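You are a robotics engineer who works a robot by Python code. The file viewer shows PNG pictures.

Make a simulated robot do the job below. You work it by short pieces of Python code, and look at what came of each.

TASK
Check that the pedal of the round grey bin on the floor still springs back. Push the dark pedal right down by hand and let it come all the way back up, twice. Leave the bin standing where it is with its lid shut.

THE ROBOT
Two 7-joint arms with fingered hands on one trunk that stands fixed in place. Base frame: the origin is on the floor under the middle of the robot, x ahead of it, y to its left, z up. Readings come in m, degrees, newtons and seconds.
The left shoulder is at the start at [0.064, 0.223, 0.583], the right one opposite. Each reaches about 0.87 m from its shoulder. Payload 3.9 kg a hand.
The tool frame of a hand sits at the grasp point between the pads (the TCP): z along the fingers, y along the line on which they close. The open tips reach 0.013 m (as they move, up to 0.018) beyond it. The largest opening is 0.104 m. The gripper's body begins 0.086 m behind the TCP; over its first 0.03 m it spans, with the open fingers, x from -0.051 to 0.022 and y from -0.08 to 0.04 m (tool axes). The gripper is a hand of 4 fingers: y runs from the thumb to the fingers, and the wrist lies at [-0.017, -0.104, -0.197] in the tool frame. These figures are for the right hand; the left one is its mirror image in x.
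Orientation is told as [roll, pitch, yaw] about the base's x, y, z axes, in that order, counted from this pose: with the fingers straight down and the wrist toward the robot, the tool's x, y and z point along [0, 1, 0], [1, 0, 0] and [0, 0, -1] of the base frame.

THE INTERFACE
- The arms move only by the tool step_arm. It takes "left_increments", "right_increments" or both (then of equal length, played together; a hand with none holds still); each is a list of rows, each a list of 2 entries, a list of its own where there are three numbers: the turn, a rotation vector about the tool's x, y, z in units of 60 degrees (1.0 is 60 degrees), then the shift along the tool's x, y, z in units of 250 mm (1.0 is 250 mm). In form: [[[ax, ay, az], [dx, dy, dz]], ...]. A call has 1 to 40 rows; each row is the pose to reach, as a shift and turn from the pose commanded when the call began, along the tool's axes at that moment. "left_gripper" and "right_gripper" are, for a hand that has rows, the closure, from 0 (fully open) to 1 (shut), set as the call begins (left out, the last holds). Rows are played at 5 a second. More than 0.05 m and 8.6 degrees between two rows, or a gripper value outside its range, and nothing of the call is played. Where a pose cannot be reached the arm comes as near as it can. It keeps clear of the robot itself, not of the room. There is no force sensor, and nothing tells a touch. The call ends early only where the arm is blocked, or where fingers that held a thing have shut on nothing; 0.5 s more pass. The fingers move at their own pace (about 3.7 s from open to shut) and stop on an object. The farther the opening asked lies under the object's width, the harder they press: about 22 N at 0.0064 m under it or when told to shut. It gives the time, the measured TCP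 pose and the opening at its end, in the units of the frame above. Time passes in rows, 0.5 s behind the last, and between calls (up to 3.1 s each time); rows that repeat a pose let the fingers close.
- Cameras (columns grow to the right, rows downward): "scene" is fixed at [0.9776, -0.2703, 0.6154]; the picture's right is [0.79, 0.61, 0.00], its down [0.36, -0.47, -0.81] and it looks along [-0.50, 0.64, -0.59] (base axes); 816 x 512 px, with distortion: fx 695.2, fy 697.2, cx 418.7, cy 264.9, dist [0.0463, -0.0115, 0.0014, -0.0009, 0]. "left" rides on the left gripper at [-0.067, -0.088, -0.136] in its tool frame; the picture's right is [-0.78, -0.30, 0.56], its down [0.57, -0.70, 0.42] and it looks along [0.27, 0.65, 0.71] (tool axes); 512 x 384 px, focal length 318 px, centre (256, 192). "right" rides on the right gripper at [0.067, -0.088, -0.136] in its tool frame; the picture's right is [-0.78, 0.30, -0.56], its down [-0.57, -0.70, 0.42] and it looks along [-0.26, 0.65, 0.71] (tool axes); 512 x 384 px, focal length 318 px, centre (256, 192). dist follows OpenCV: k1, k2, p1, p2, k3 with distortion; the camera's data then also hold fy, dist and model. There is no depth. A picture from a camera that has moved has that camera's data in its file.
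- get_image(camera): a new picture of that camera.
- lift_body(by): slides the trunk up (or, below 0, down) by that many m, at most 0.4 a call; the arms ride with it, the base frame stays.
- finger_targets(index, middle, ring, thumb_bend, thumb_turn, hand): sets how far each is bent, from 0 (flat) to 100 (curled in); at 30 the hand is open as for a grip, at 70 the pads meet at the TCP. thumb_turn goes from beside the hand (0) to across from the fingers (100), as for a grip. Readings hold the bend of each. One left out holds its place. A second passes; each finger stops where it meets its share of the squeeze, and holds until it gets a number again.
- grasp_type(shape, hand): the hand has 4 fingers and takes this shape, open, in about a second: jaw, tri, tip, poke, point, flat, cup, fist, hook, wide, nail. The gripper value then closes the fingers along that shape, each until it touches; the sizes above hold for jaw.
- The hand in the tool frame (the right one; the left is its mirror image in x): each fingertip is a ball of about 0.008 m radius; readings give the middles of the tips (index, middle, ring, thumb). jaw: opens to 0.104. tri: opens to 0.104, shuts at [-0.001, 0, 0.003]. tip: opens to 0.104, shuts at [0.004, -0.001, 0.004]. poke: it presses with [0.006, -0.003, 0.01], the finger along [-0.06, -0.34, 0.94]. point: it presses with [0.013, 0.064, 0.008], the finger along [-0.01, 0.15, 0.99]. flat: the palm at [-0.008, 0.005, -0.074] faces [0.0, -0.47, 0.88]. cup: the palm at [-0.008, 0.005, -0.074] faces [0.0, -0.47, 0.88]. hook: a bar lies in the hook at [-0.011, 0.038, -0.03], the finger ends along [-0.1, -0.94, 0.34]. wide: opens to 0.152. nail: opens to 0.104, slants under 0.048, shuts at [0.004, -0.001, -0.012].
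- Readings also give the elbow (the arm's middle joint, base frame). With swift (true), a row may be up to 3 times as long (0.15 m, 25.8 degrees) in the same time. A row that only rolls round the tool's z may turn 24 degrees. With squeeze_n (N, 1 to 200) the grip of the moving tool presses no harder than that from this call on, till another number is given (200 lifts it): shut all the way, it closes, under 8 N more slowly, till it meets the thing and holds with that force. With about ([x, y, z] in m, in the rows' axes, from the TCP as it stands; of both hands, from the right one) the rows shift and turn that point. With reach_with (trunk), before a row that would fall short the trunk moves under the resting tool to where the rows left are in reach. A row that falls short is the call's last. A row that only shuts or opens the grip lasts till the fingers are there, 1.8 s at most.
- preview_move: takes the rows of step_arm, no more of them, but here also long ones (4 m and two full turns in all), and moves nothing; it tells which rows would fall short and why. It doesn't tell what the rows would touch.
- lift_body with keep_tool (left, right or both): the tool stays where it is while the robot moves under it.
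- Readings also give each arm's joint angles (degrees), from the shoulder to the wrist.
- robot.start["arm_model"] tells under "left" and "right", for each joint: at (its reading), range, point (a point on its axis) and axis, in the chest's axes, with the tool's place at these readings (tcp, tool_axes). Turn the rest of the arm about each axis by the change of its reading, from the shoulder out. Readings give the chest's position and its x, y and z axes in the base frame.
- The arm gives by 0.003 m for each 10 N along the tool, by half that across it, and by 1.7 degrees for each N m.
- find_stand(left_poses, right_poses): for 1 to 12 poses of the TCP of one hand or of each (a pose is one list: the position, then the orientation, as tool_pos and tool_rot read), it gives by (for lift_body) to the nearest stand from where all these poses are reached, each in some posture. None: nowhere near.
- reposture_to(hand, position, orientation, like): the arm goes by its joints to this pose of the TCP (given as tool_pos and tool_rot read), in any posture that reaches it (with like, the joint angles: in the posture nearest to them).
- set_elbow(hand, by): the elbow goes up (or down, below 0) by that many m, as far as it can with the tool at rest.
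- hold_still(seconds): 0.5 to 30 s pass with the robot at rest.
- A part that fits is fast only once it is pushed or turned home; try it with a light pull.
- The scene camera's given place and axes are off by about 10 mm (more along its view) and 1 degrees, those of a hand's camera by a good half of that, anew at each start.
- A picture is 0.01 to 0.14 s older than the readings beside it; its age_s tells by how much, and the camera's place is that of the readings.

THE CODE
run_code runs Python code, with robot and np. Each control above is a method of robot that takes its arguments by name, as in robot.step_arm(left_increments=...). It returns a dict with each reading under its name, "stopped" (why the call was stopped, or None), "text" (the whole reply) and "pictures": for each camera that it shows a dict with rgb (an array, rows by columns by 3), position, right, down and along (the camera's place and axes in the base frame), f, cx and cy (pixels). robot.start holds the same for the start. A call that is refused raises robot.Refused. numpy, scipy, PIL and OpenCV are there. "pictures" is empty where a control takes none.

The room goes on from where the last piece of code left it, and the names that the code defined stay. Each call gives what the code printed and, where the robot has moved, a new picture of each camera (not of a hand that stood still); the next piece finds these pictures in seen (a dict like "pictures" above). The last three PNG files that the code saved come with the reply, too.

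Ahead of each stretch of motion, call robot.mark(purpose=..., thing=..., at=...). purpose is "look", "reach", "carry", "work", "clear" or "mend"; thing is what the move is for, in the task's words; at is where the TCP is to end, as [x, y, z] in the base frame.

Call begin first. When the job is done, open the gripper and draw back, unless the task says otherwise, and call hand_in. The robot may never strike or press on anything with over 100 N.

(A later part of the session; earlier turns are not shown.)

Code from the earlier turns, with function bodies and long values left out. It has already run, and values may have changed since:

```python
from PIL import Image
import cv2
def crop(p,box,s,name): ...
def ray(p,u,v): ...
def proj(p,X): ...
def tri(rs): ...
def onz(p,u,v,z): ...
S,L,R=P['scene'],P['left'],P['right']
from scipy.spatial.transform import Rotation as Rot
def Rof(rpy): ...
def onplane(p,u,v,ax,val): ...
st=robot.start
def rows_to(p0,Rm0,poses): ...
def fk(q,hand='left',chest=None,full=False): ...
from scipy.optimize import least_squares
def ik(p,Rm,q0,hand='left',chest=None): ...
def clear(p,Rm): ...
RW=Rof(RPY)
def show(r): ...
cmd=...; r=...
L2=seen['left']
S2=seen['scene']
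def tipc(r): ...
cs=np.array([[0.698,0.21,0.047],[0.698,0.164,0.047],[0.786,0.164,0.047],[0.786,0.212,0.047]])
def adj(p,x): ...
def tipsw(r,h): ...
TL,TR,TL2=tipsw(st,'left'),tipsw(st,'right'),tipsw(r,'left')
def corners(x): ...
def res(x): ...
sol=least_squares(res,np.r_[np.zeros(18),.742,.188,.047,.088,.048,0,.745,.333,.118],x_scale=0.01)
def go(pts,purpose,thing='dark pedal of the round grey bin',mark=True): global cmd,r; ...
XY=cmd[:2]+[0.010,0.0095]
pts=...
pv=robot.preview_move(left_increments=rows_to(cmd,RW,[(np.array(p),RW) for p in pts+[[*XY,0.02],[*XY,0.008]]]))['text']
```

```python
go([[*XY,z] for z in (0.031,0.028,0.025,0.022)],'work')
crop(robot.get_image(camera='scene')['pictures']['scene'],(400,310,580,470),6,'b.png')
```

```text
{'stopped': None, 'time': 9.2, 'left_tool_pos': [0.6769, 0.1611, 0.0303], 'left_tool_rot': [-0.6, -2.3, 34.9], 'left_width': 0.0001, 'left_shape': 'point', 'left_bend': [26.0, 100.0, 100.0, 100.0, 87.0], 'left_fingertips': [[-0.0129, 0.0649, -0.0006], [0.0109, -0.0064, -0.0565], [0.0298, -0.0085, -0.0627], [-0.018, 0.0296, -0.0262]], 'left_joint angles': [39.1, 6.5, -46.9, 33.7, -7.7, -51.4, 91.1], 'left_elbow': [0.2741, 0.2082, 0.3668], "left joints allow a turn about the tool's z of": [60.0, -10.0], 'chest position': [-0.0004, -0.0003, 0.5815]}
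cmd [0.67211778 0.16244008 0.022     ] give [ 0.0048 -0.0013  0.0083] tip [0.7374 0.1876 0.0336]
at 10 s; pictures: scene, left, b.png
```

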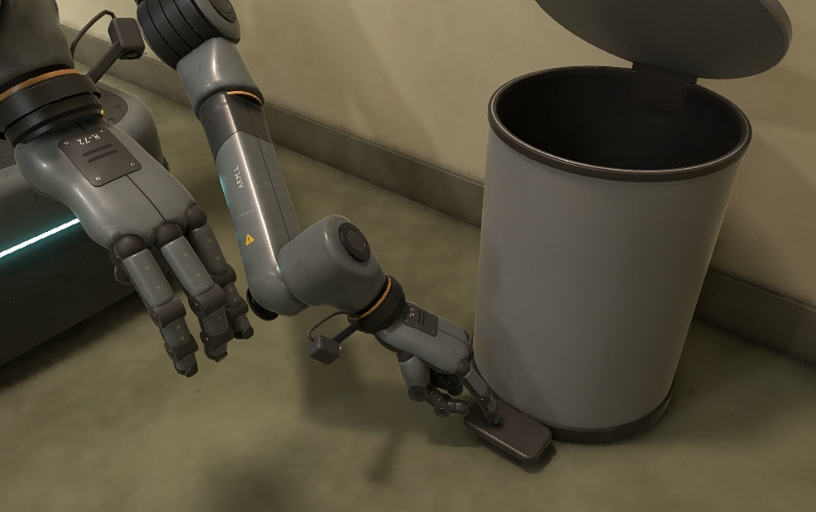

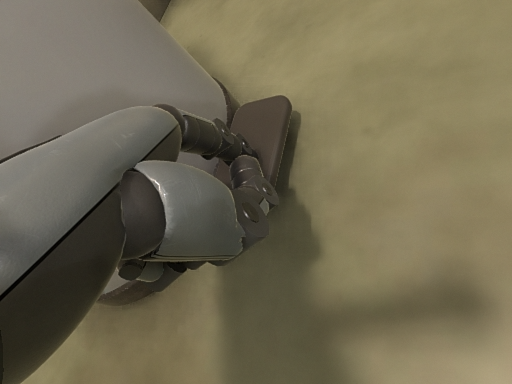

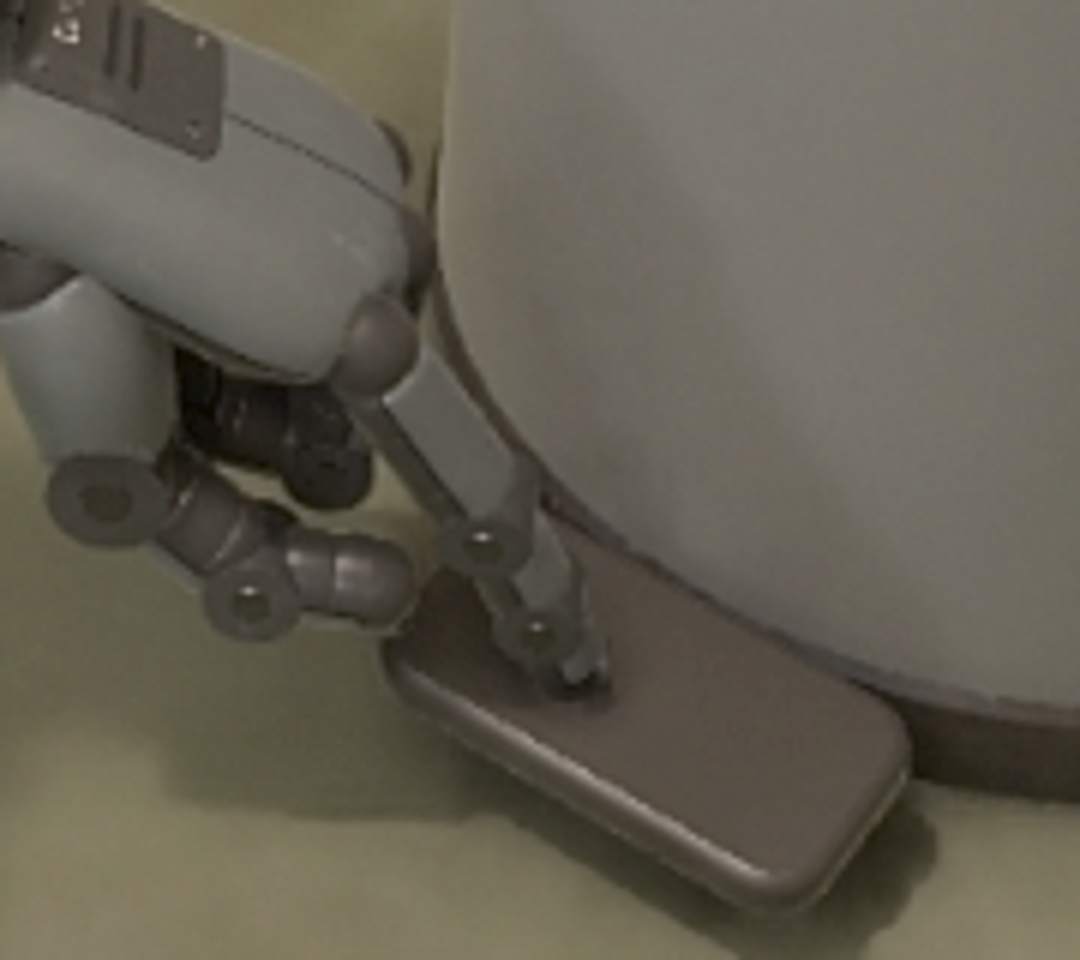

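```python
Sa=seen['scene']
go([[*XY,z] for z in (0.019,0.016,0.014)],'work')
Sb=robot.get_image(camera='scene')['pictures']['scene']
crop(Sb,(400,320,580,480),6,'b.png')
```

```text
{'stopped': None, 'time': 10.7, 'left_tool_pos': [0.6762, 0.1623, 0.0197], 'left_tool_rot': [-0.4, -1.8, 34.7], 'left_width': 0.0959, 'left_shape': 'point', 'left_bend': [33.0, 100.0, 100.0, 100.0, 87.0], 'left_fingertips': [[-0.0115, 0.0591, -0.0005], [0.0109, -0.0064, -0.0565], [0.0298, -0.0085, -0.0627], [-0.018, 0.0296, -0.0262]], 'left_joint angles': [40.5, 4.9, -47.8, 28.8, -7.0, -48.8, 91.9], 'left_elbow': [0.279, 0.2017, 0.3719], "left joints allow a turn about the tool's z of": [60.0, 0.0], 'chest position': [-0.0002, -0.0002, 0.5815]}
cmd [0.67211778 0.16244008 0.014     ] give [ 0.0041 -0.0001  0.0057] tip [0.7313 0.1865 0.0221]
at 11 s; pictures: scene, left, b.png
```

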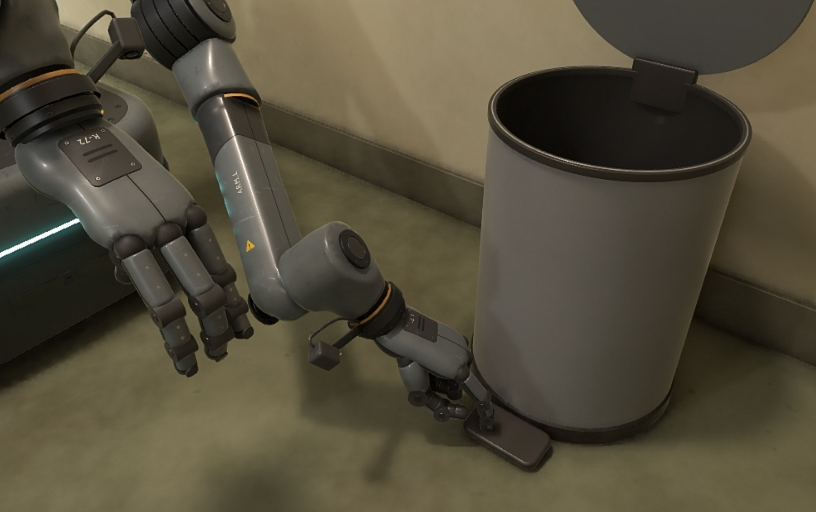

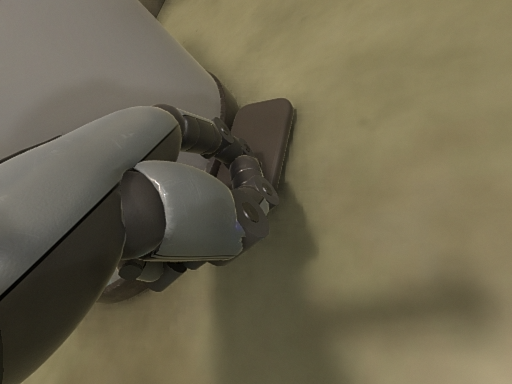

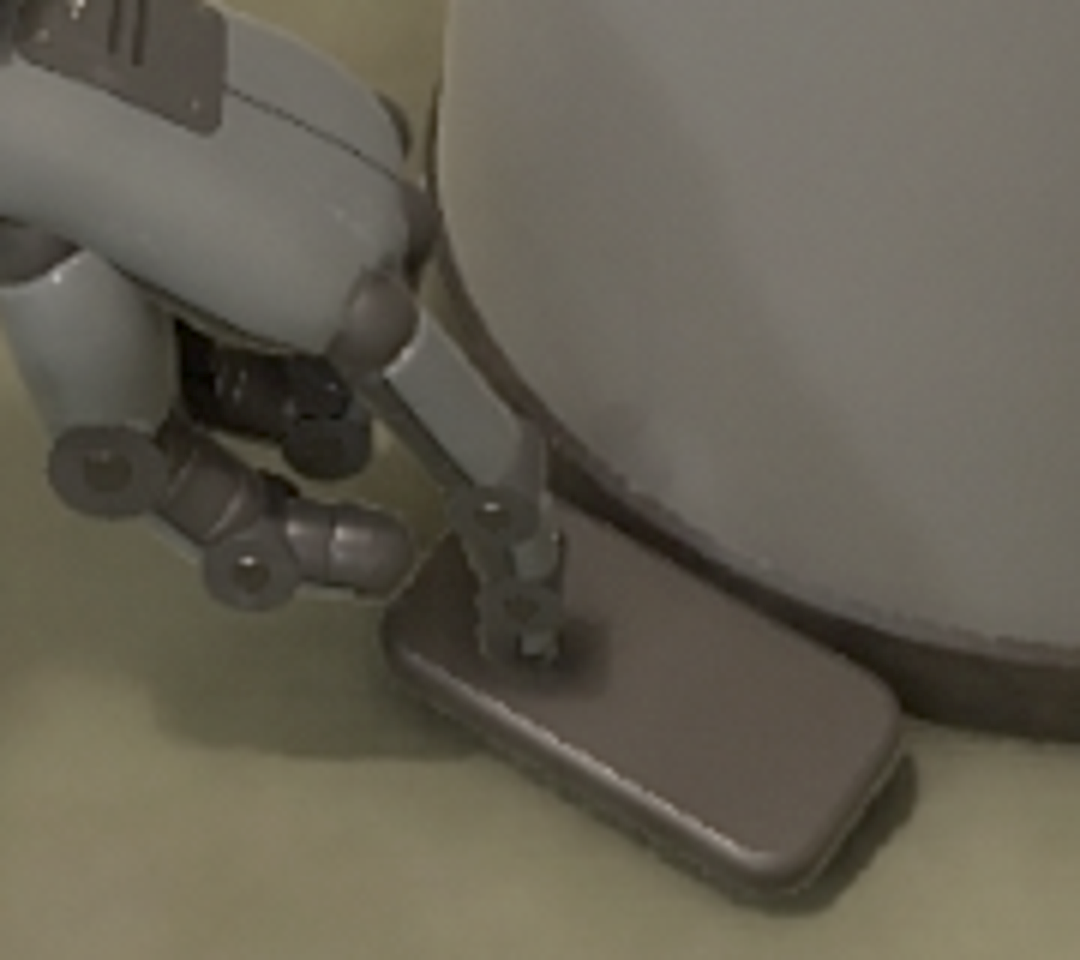

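```python
Sb=seen['scene']
go([[*XY,z] for z in (0.0115,0.009)],'work')
Sc=robot.get_image(camera='scene')['pictures']['scene']
def side(ps,box,s,name):
    ims=[np.asarray(Image.fromarray(np.asarray(p['rgb']).astype(np.uint8)).crop(box).resize(((box[2]-box[0])*s,(box[3]-box[1])*s),Image.BICUBIC)) for p in ps]
    Image.fromarray((255*(np.hstack(ims)/255)**0.7).astype(np.uint8)).save(name)
side([Sb,Sc],(440,370,570,485),6,'b.png')
side([Sb,Sc],(556,0,816,130),3,'a.png')
```

```text
{'stopped': None, 'time': 11.7, 'left_tool_pos': [0.6775, 0.1605, 0.0196], 'left_tool_rot': [-0.6, -2.9, 35.3], 'left_width': 0.0959, 'left_shape': 'point', 'left_bend': [34.0, 100.0, 100.0, 100.0, 87.0], 'left_fingertips': [[-0.012, 0.0573, 0.0024], [0.0109, -0.0064, -0.0565], [0.0298, -0.0085, -0.0627], [-0.018, 0.0296, -0.0262]], 'left_joint angles': [41.2, 4.0, -48.8, 26.4, -8.0, -47.9, 94.3], 'left_elbow': [0.2806, 0.1947, 0.3737], "left joints allow a turn about the tool's z of": [60.0, 0.0], 'chest position': [-0.0011, -0.0004, 0.5817]}
cmd [0.67211778 0.16244008 0.009     ] give [ 0.0054 -0.0019  0.0106] tip [0.7312 0.1838 0.0202]
at 12 s; pictures: scene, b.png, a.png
```

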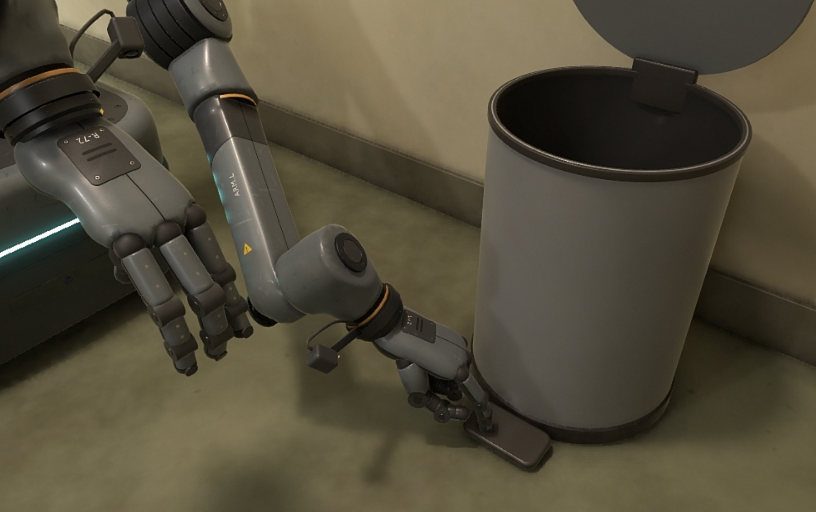

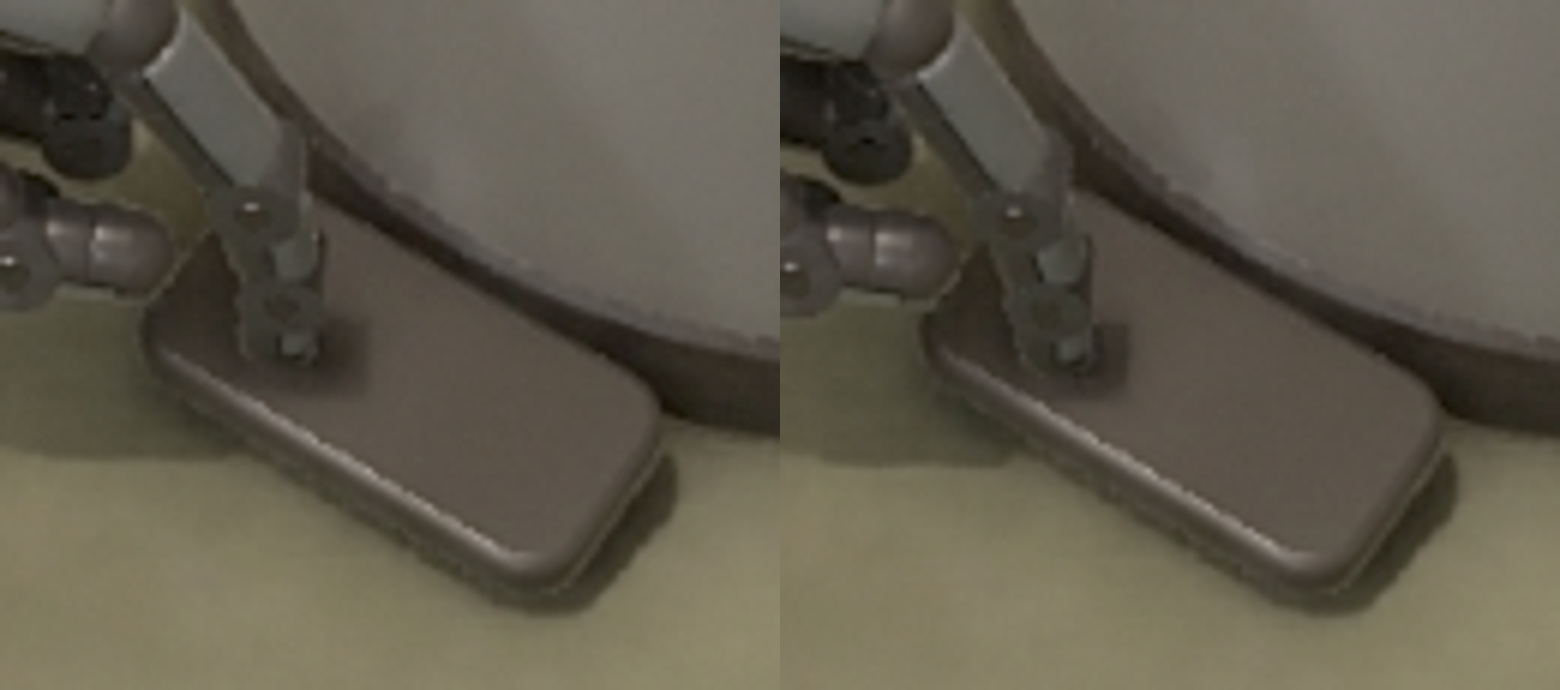

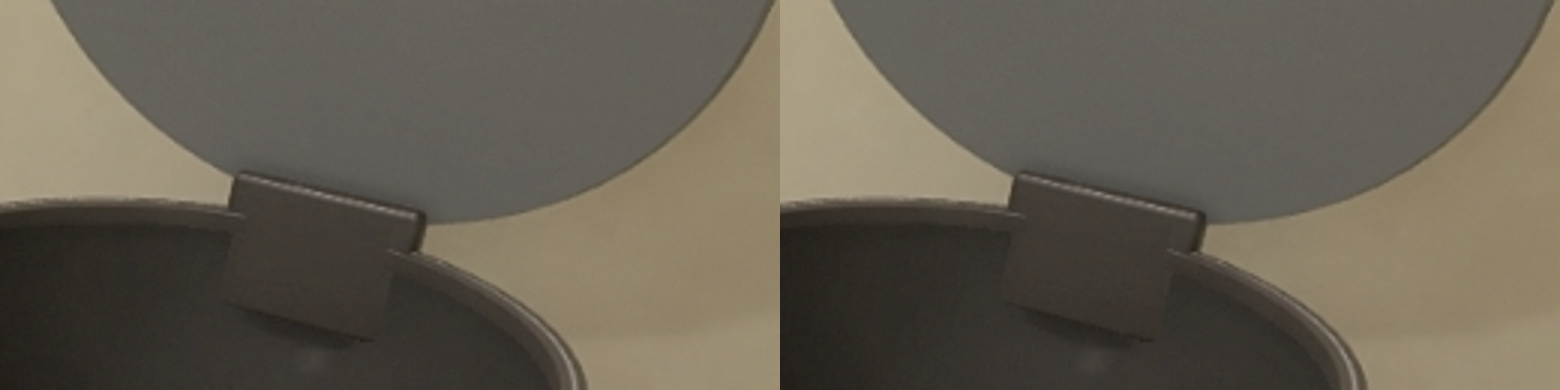

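```python
go([[*XY,z] for z in (0.014,0.021,0.028,0.035,0.042,0.050,0.059,0.066,0.070)],'work')
Sd=robot.get_image(camera='scene')['pictures']['scene']
side([S,Sd],(440,360,570,485),6,'b.png')
```

```text
{'stopped': None, 'time': 14.0, 'left_tool_pos': [0.6707, 0.1623, 0.0715], 'left_tool_rot': [0.0, 0.0, 34.9], 'left_width': 0.0, 'left_shape': 'point', 'left_bend': [29.0, 100.0, 100.0, 100.0, 87.0], 'left_fingertips': [[-0.0135, 0.0627, 0.0001], [0.0109, -0.0064, -0.0565], [0.0298, -0.0085, -0.0627], [-0.018, 0.0296, -0.0262]], 'left_joint angles': [35.1, 10.9, -41.5, 50.3, -5.8, -62.2, 83.1], 'left_elbow': [0.2629, 0.2382, 0.3604], "left joints allow a turn about the tool's z of": [90.0, -30.0], 'chest position': [0.0002, 0.0006, 0.5827]}
cmd [0.67211778 0.16244008 0.07      ] give [-0.0014 -0.0001  0.0015] tip [0.7298 0.1871 0.0714]
at 14 s; pictures: scene, left, b.png
```

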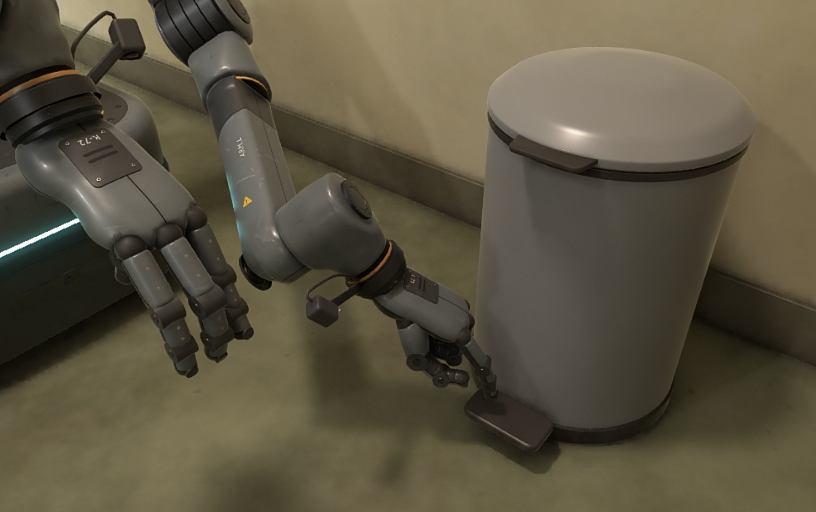

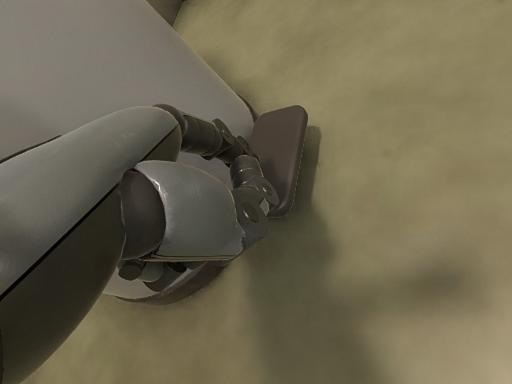

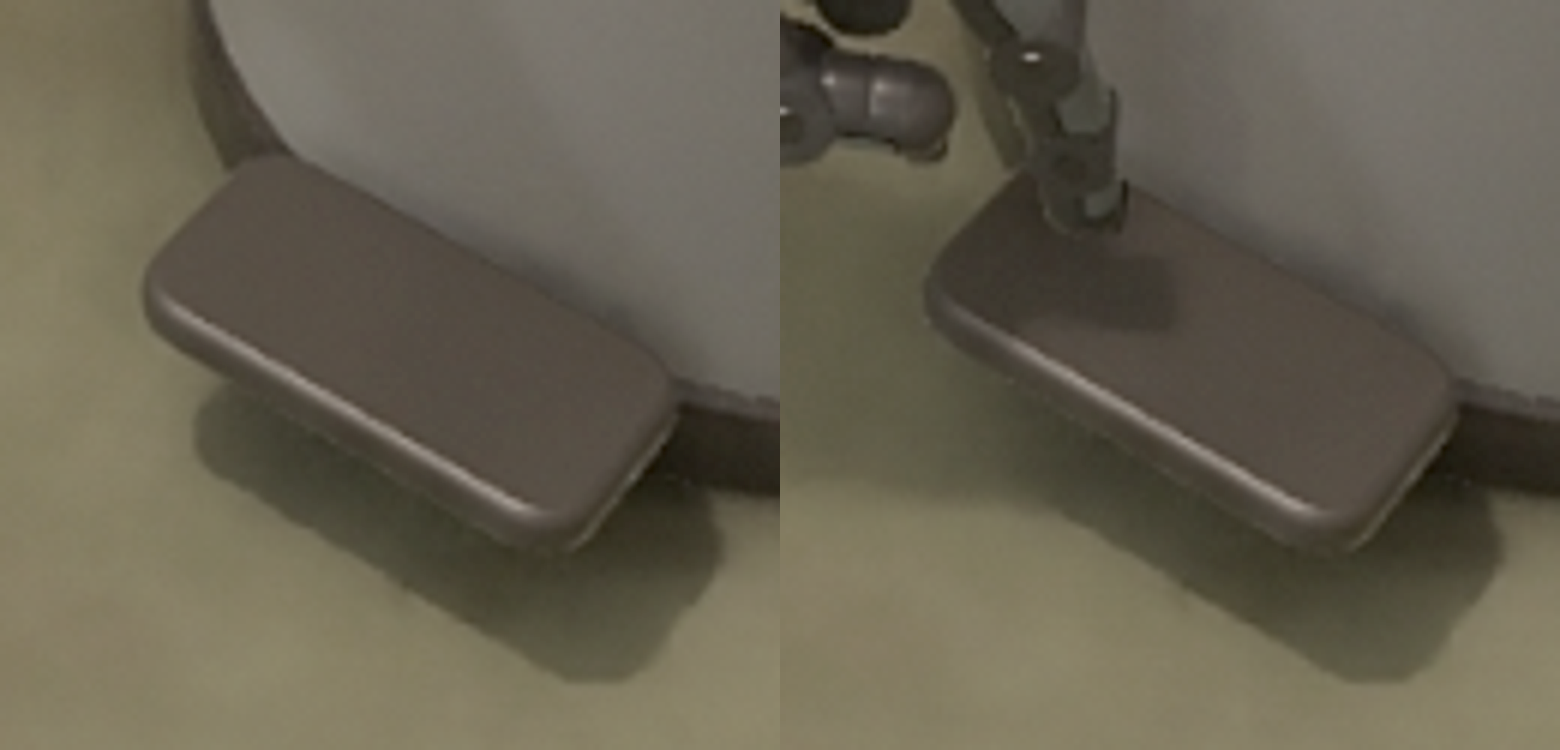

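```python
go([[*XY,z] for z in (0.064,0.056,0.049,0.042,0.036,0.031,0.026,0.022,0.018,0.015,0.012,0.010)],'work')
Se=robot.get_image(camera='scene')['pictures']['scene']
side([Sc,Se],(440,370,570,485),6,'b.png')
side([Sc,Se],(556,0,816,130),3,'a.png')
```

```text
{'stopped': None, 'time': 16.9, 'left_tool_pos': [0.6753, 0.1616, 0.0184], 'left_tool_rot': [-0.4, -2.0, 35.2], 'left_width': 0.0, 'left_shape': 'point', 'left_bend': [28.0, 100.0, 100.0, 100.0, 87.0], 'left_fingertips': [[-0.0129, 0.0639, -0.0011], [0.0109, -0.0064, -0.0565], [0.0298, -0.0085, -0.0627], [-0.018, 0.0296, -0.0262]], 'left_joint angles': [40.7, 4.0, -46.9, 27.0, -8.3, -48.1, 92.4], 'left_elbow': [0.2779, 0.1962, 0.3724], "left joints allow a turn about the tool's z of": [60.0, 0.0], 'chest position': [-0.0007, -0.0009, 0.5821]}
cmd [0.67211778 0.16244008 0.01      ] give [ 0.0032 -0.0008  0.0084] tip [0.7349 0.1879 0.0218]
at 17 s; pictures: scene, left, b.png, a.png
```

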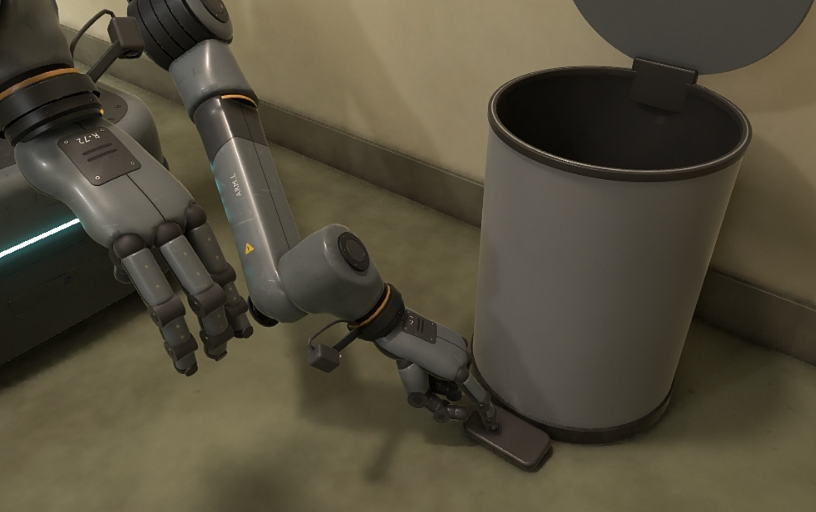

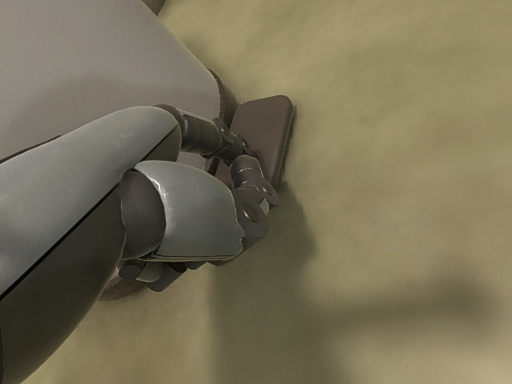

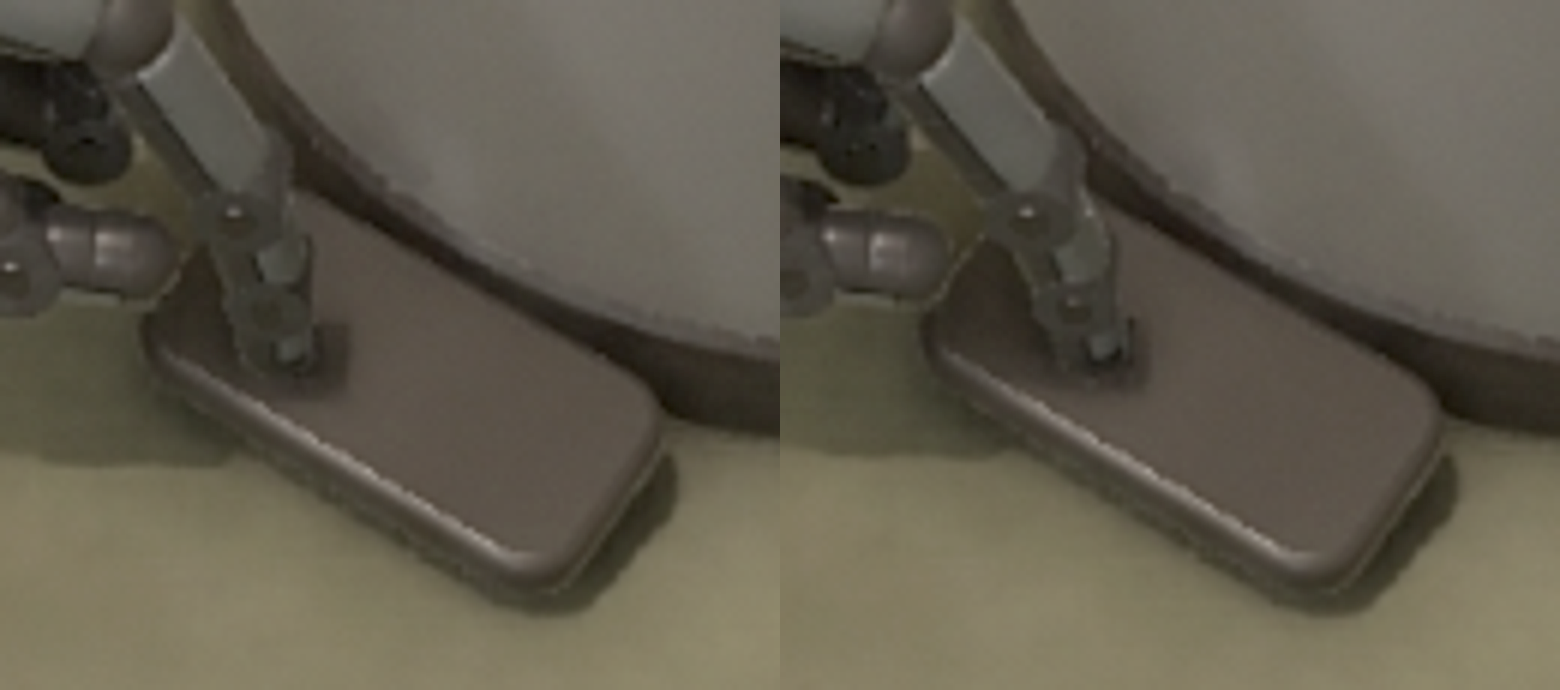

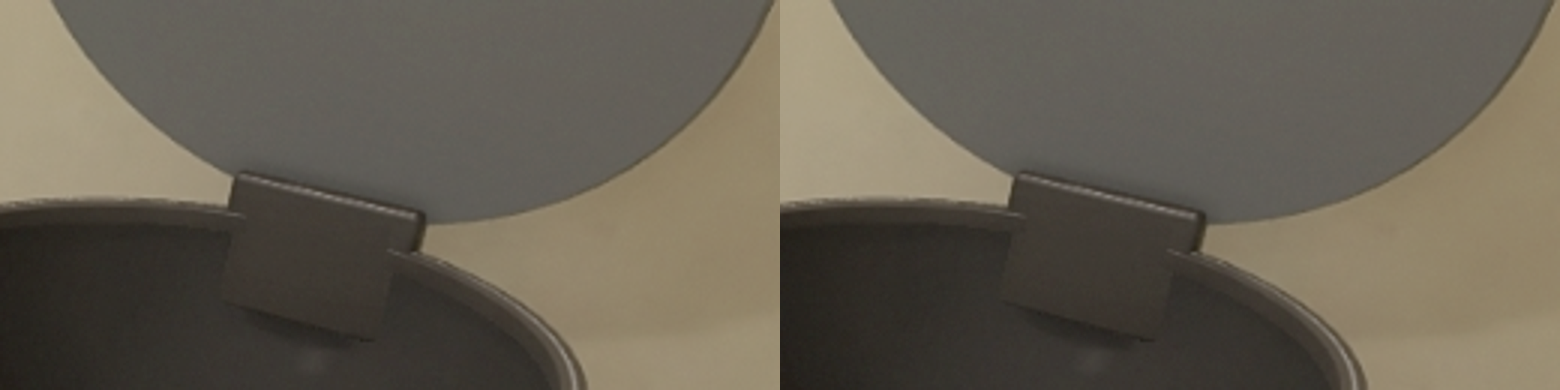

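```python
poses=[(np.array([*XY,z]),RW) for z in (0.015,0.021,0.028,0.035,0.042,0.050,0.060)]
a=np.array([*XY,0.060]);b=np.array([XY[0]-0.004,XY[1]-0.005,0.125]);c=np.array([0.51,0.20,0.19])
for s in (0.1,0.22,0.36,0.5,0.64,0.77,0.88,0.96,1.0):
    poses.append(((1-s)**2*a+2*s*(1-s)*b+s*s*c,Rof([0,0,35-25*s*s])))
BC=np.array([0.751,0.3425]);BR=0.12
cl=[clear(*x)[0] for x in poses];print(np.round(cl,3))
rows=rows_to(cmd,RW,poses)
pv=robot.preview_move(left_increments=rows)['text'];print(pv)
if pv.startswith('every') and min(cl)>0.008:
    robot.mark(purpose='clear',thing='dark pedal of the round grey bin',at=c.tolist())
    r=robot.step_arm(left_increments=rows);show(r)
    if r['stopped'] is None:
        r=robot.grasp_type(shape='jaw',hand='left');show(r)
    Sf=robot.get_image(camera='scene')['pictures']['scene']
    side([S,Sf],(440,30,780,490),2,'b.png')
    g=lambda p,bx:cv2.cvtColor(np.asarray(p['rgb']).astype(np.uint8),cv2.COLOR_RGB2GRAY)[bx[1]:bx[3],bx[0]:bx[2]].astype(np.float32)
    for n,bx in (('lid',(480,40,765,190)),('pedal',(455,380,565,460)),('base',(560,370,690,455))):
        print(n,cv2.findTransformECC(g(S,bx),g(Sf,bx),np.eye(2,3,dtype=np.float32),cv2.MOTION_TRANSLATION)[1][:,2])
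```

```text
[0.013 0.013 0.013 0.013 0.013 0.013 0.013 0.015 0.018 0.023 0.031 0.043
 0.06  0.078 0.093 0.102]
every row is in reach
left fingertips at the last pose, as now bent (base frame): [[0.574, 0.198, 0.191], [0.5, 0.21, 0.246], [0.495, 0.228, 0.252], [0.542, 0.187, 0.216]]
{'stopped': None, 'time': 20.6, 'left_tool_pos': [0.5085, 0.2008, 0.1911], 'left_tool_rot': [0.2, -0.1, 10.0], 'left_width': 0.0961, 'left_shape': 'point', 'left_bend': [30.0, 100.0, 100.0, 100.0, 87.0], 'left_fingertips': [[-0.013, 0.063, -0.0005], [0.0109, -0.0064, -0.0565], [0.0298, -0.0085, -0.0627], [-0.018, 0.0296, -0.0262]], 'left_joint angles': [3.7, 38.0, -34.5, 118.1, 2.4, -75.0, 57.0], 'left_elbow': [0.113, 0.3854, 0.3442], "left joints allow a turn about the tool's z of": [240.0, -80.0], 'chest position': [0.0004, 0.0003, 0.5806]}
{'stopped': None, 'time': 21.5, 'left_tool_pos': [0.5087, 0.2005, 0.1908], 'left_tool_rot': [0.2, 0.0, 10.1], 'left_width': 0.095, 'left_shape': 'jaw', 'left_bend': [30.0, 37.0, 36.0, 34.0, 97.0], 'left_fingertips': [[-0.0119, 0.0589, 0.0025], [0.0111, 0.051, 0.0046], [0.0337, 0.052, 0.0028], [-0.0018, -0.0555, 0.0033]], 'left_joint angles': [3.8, 37.9, -34.6, 117.9, 2.5, -75.1, 57.0], 'left_elbow': [0.113, 0.3854, 0.3442], 'chest position': [0.0004, 0.0003, 0.5806]}
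lid [0.20367217 0.03327442]
pedal [0.02685015 0.01149079]
base [0.0352081  0.00469654]
at 22 s; pictures: scene, left, b.png
```

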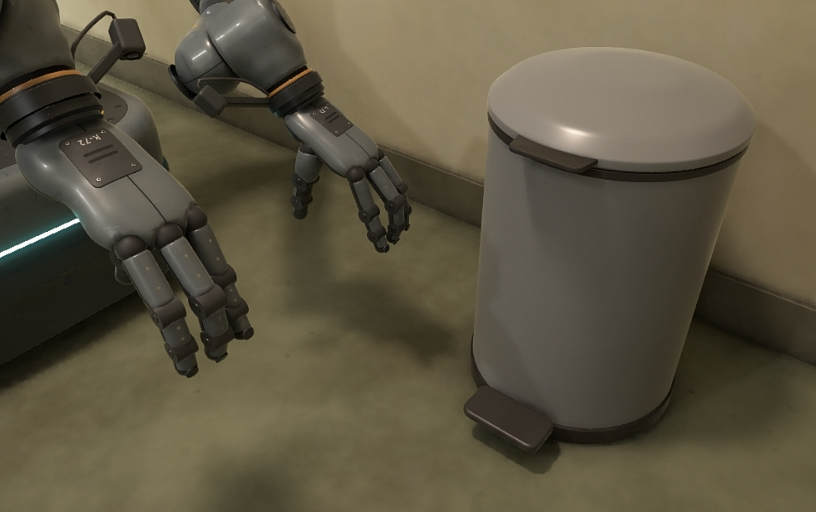

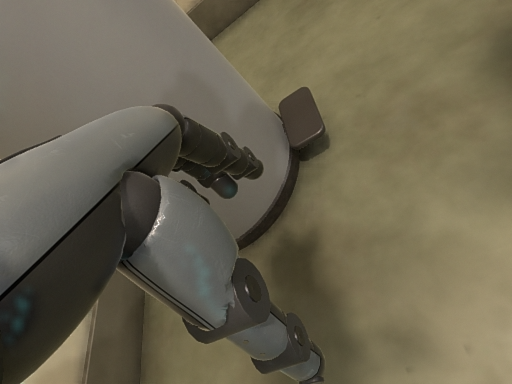

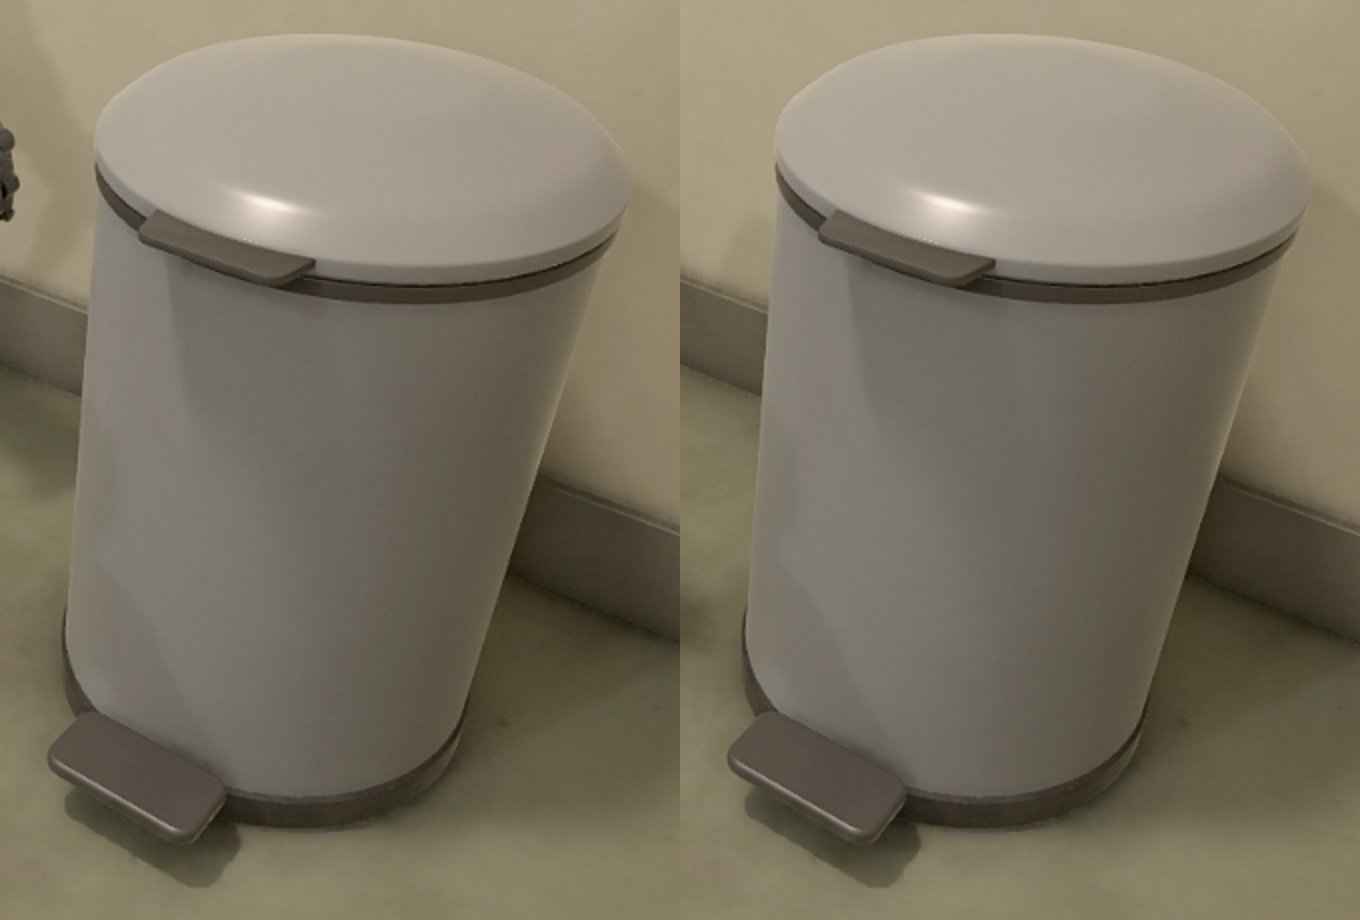

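Request:
hand_in()

```text
Handed in.
```

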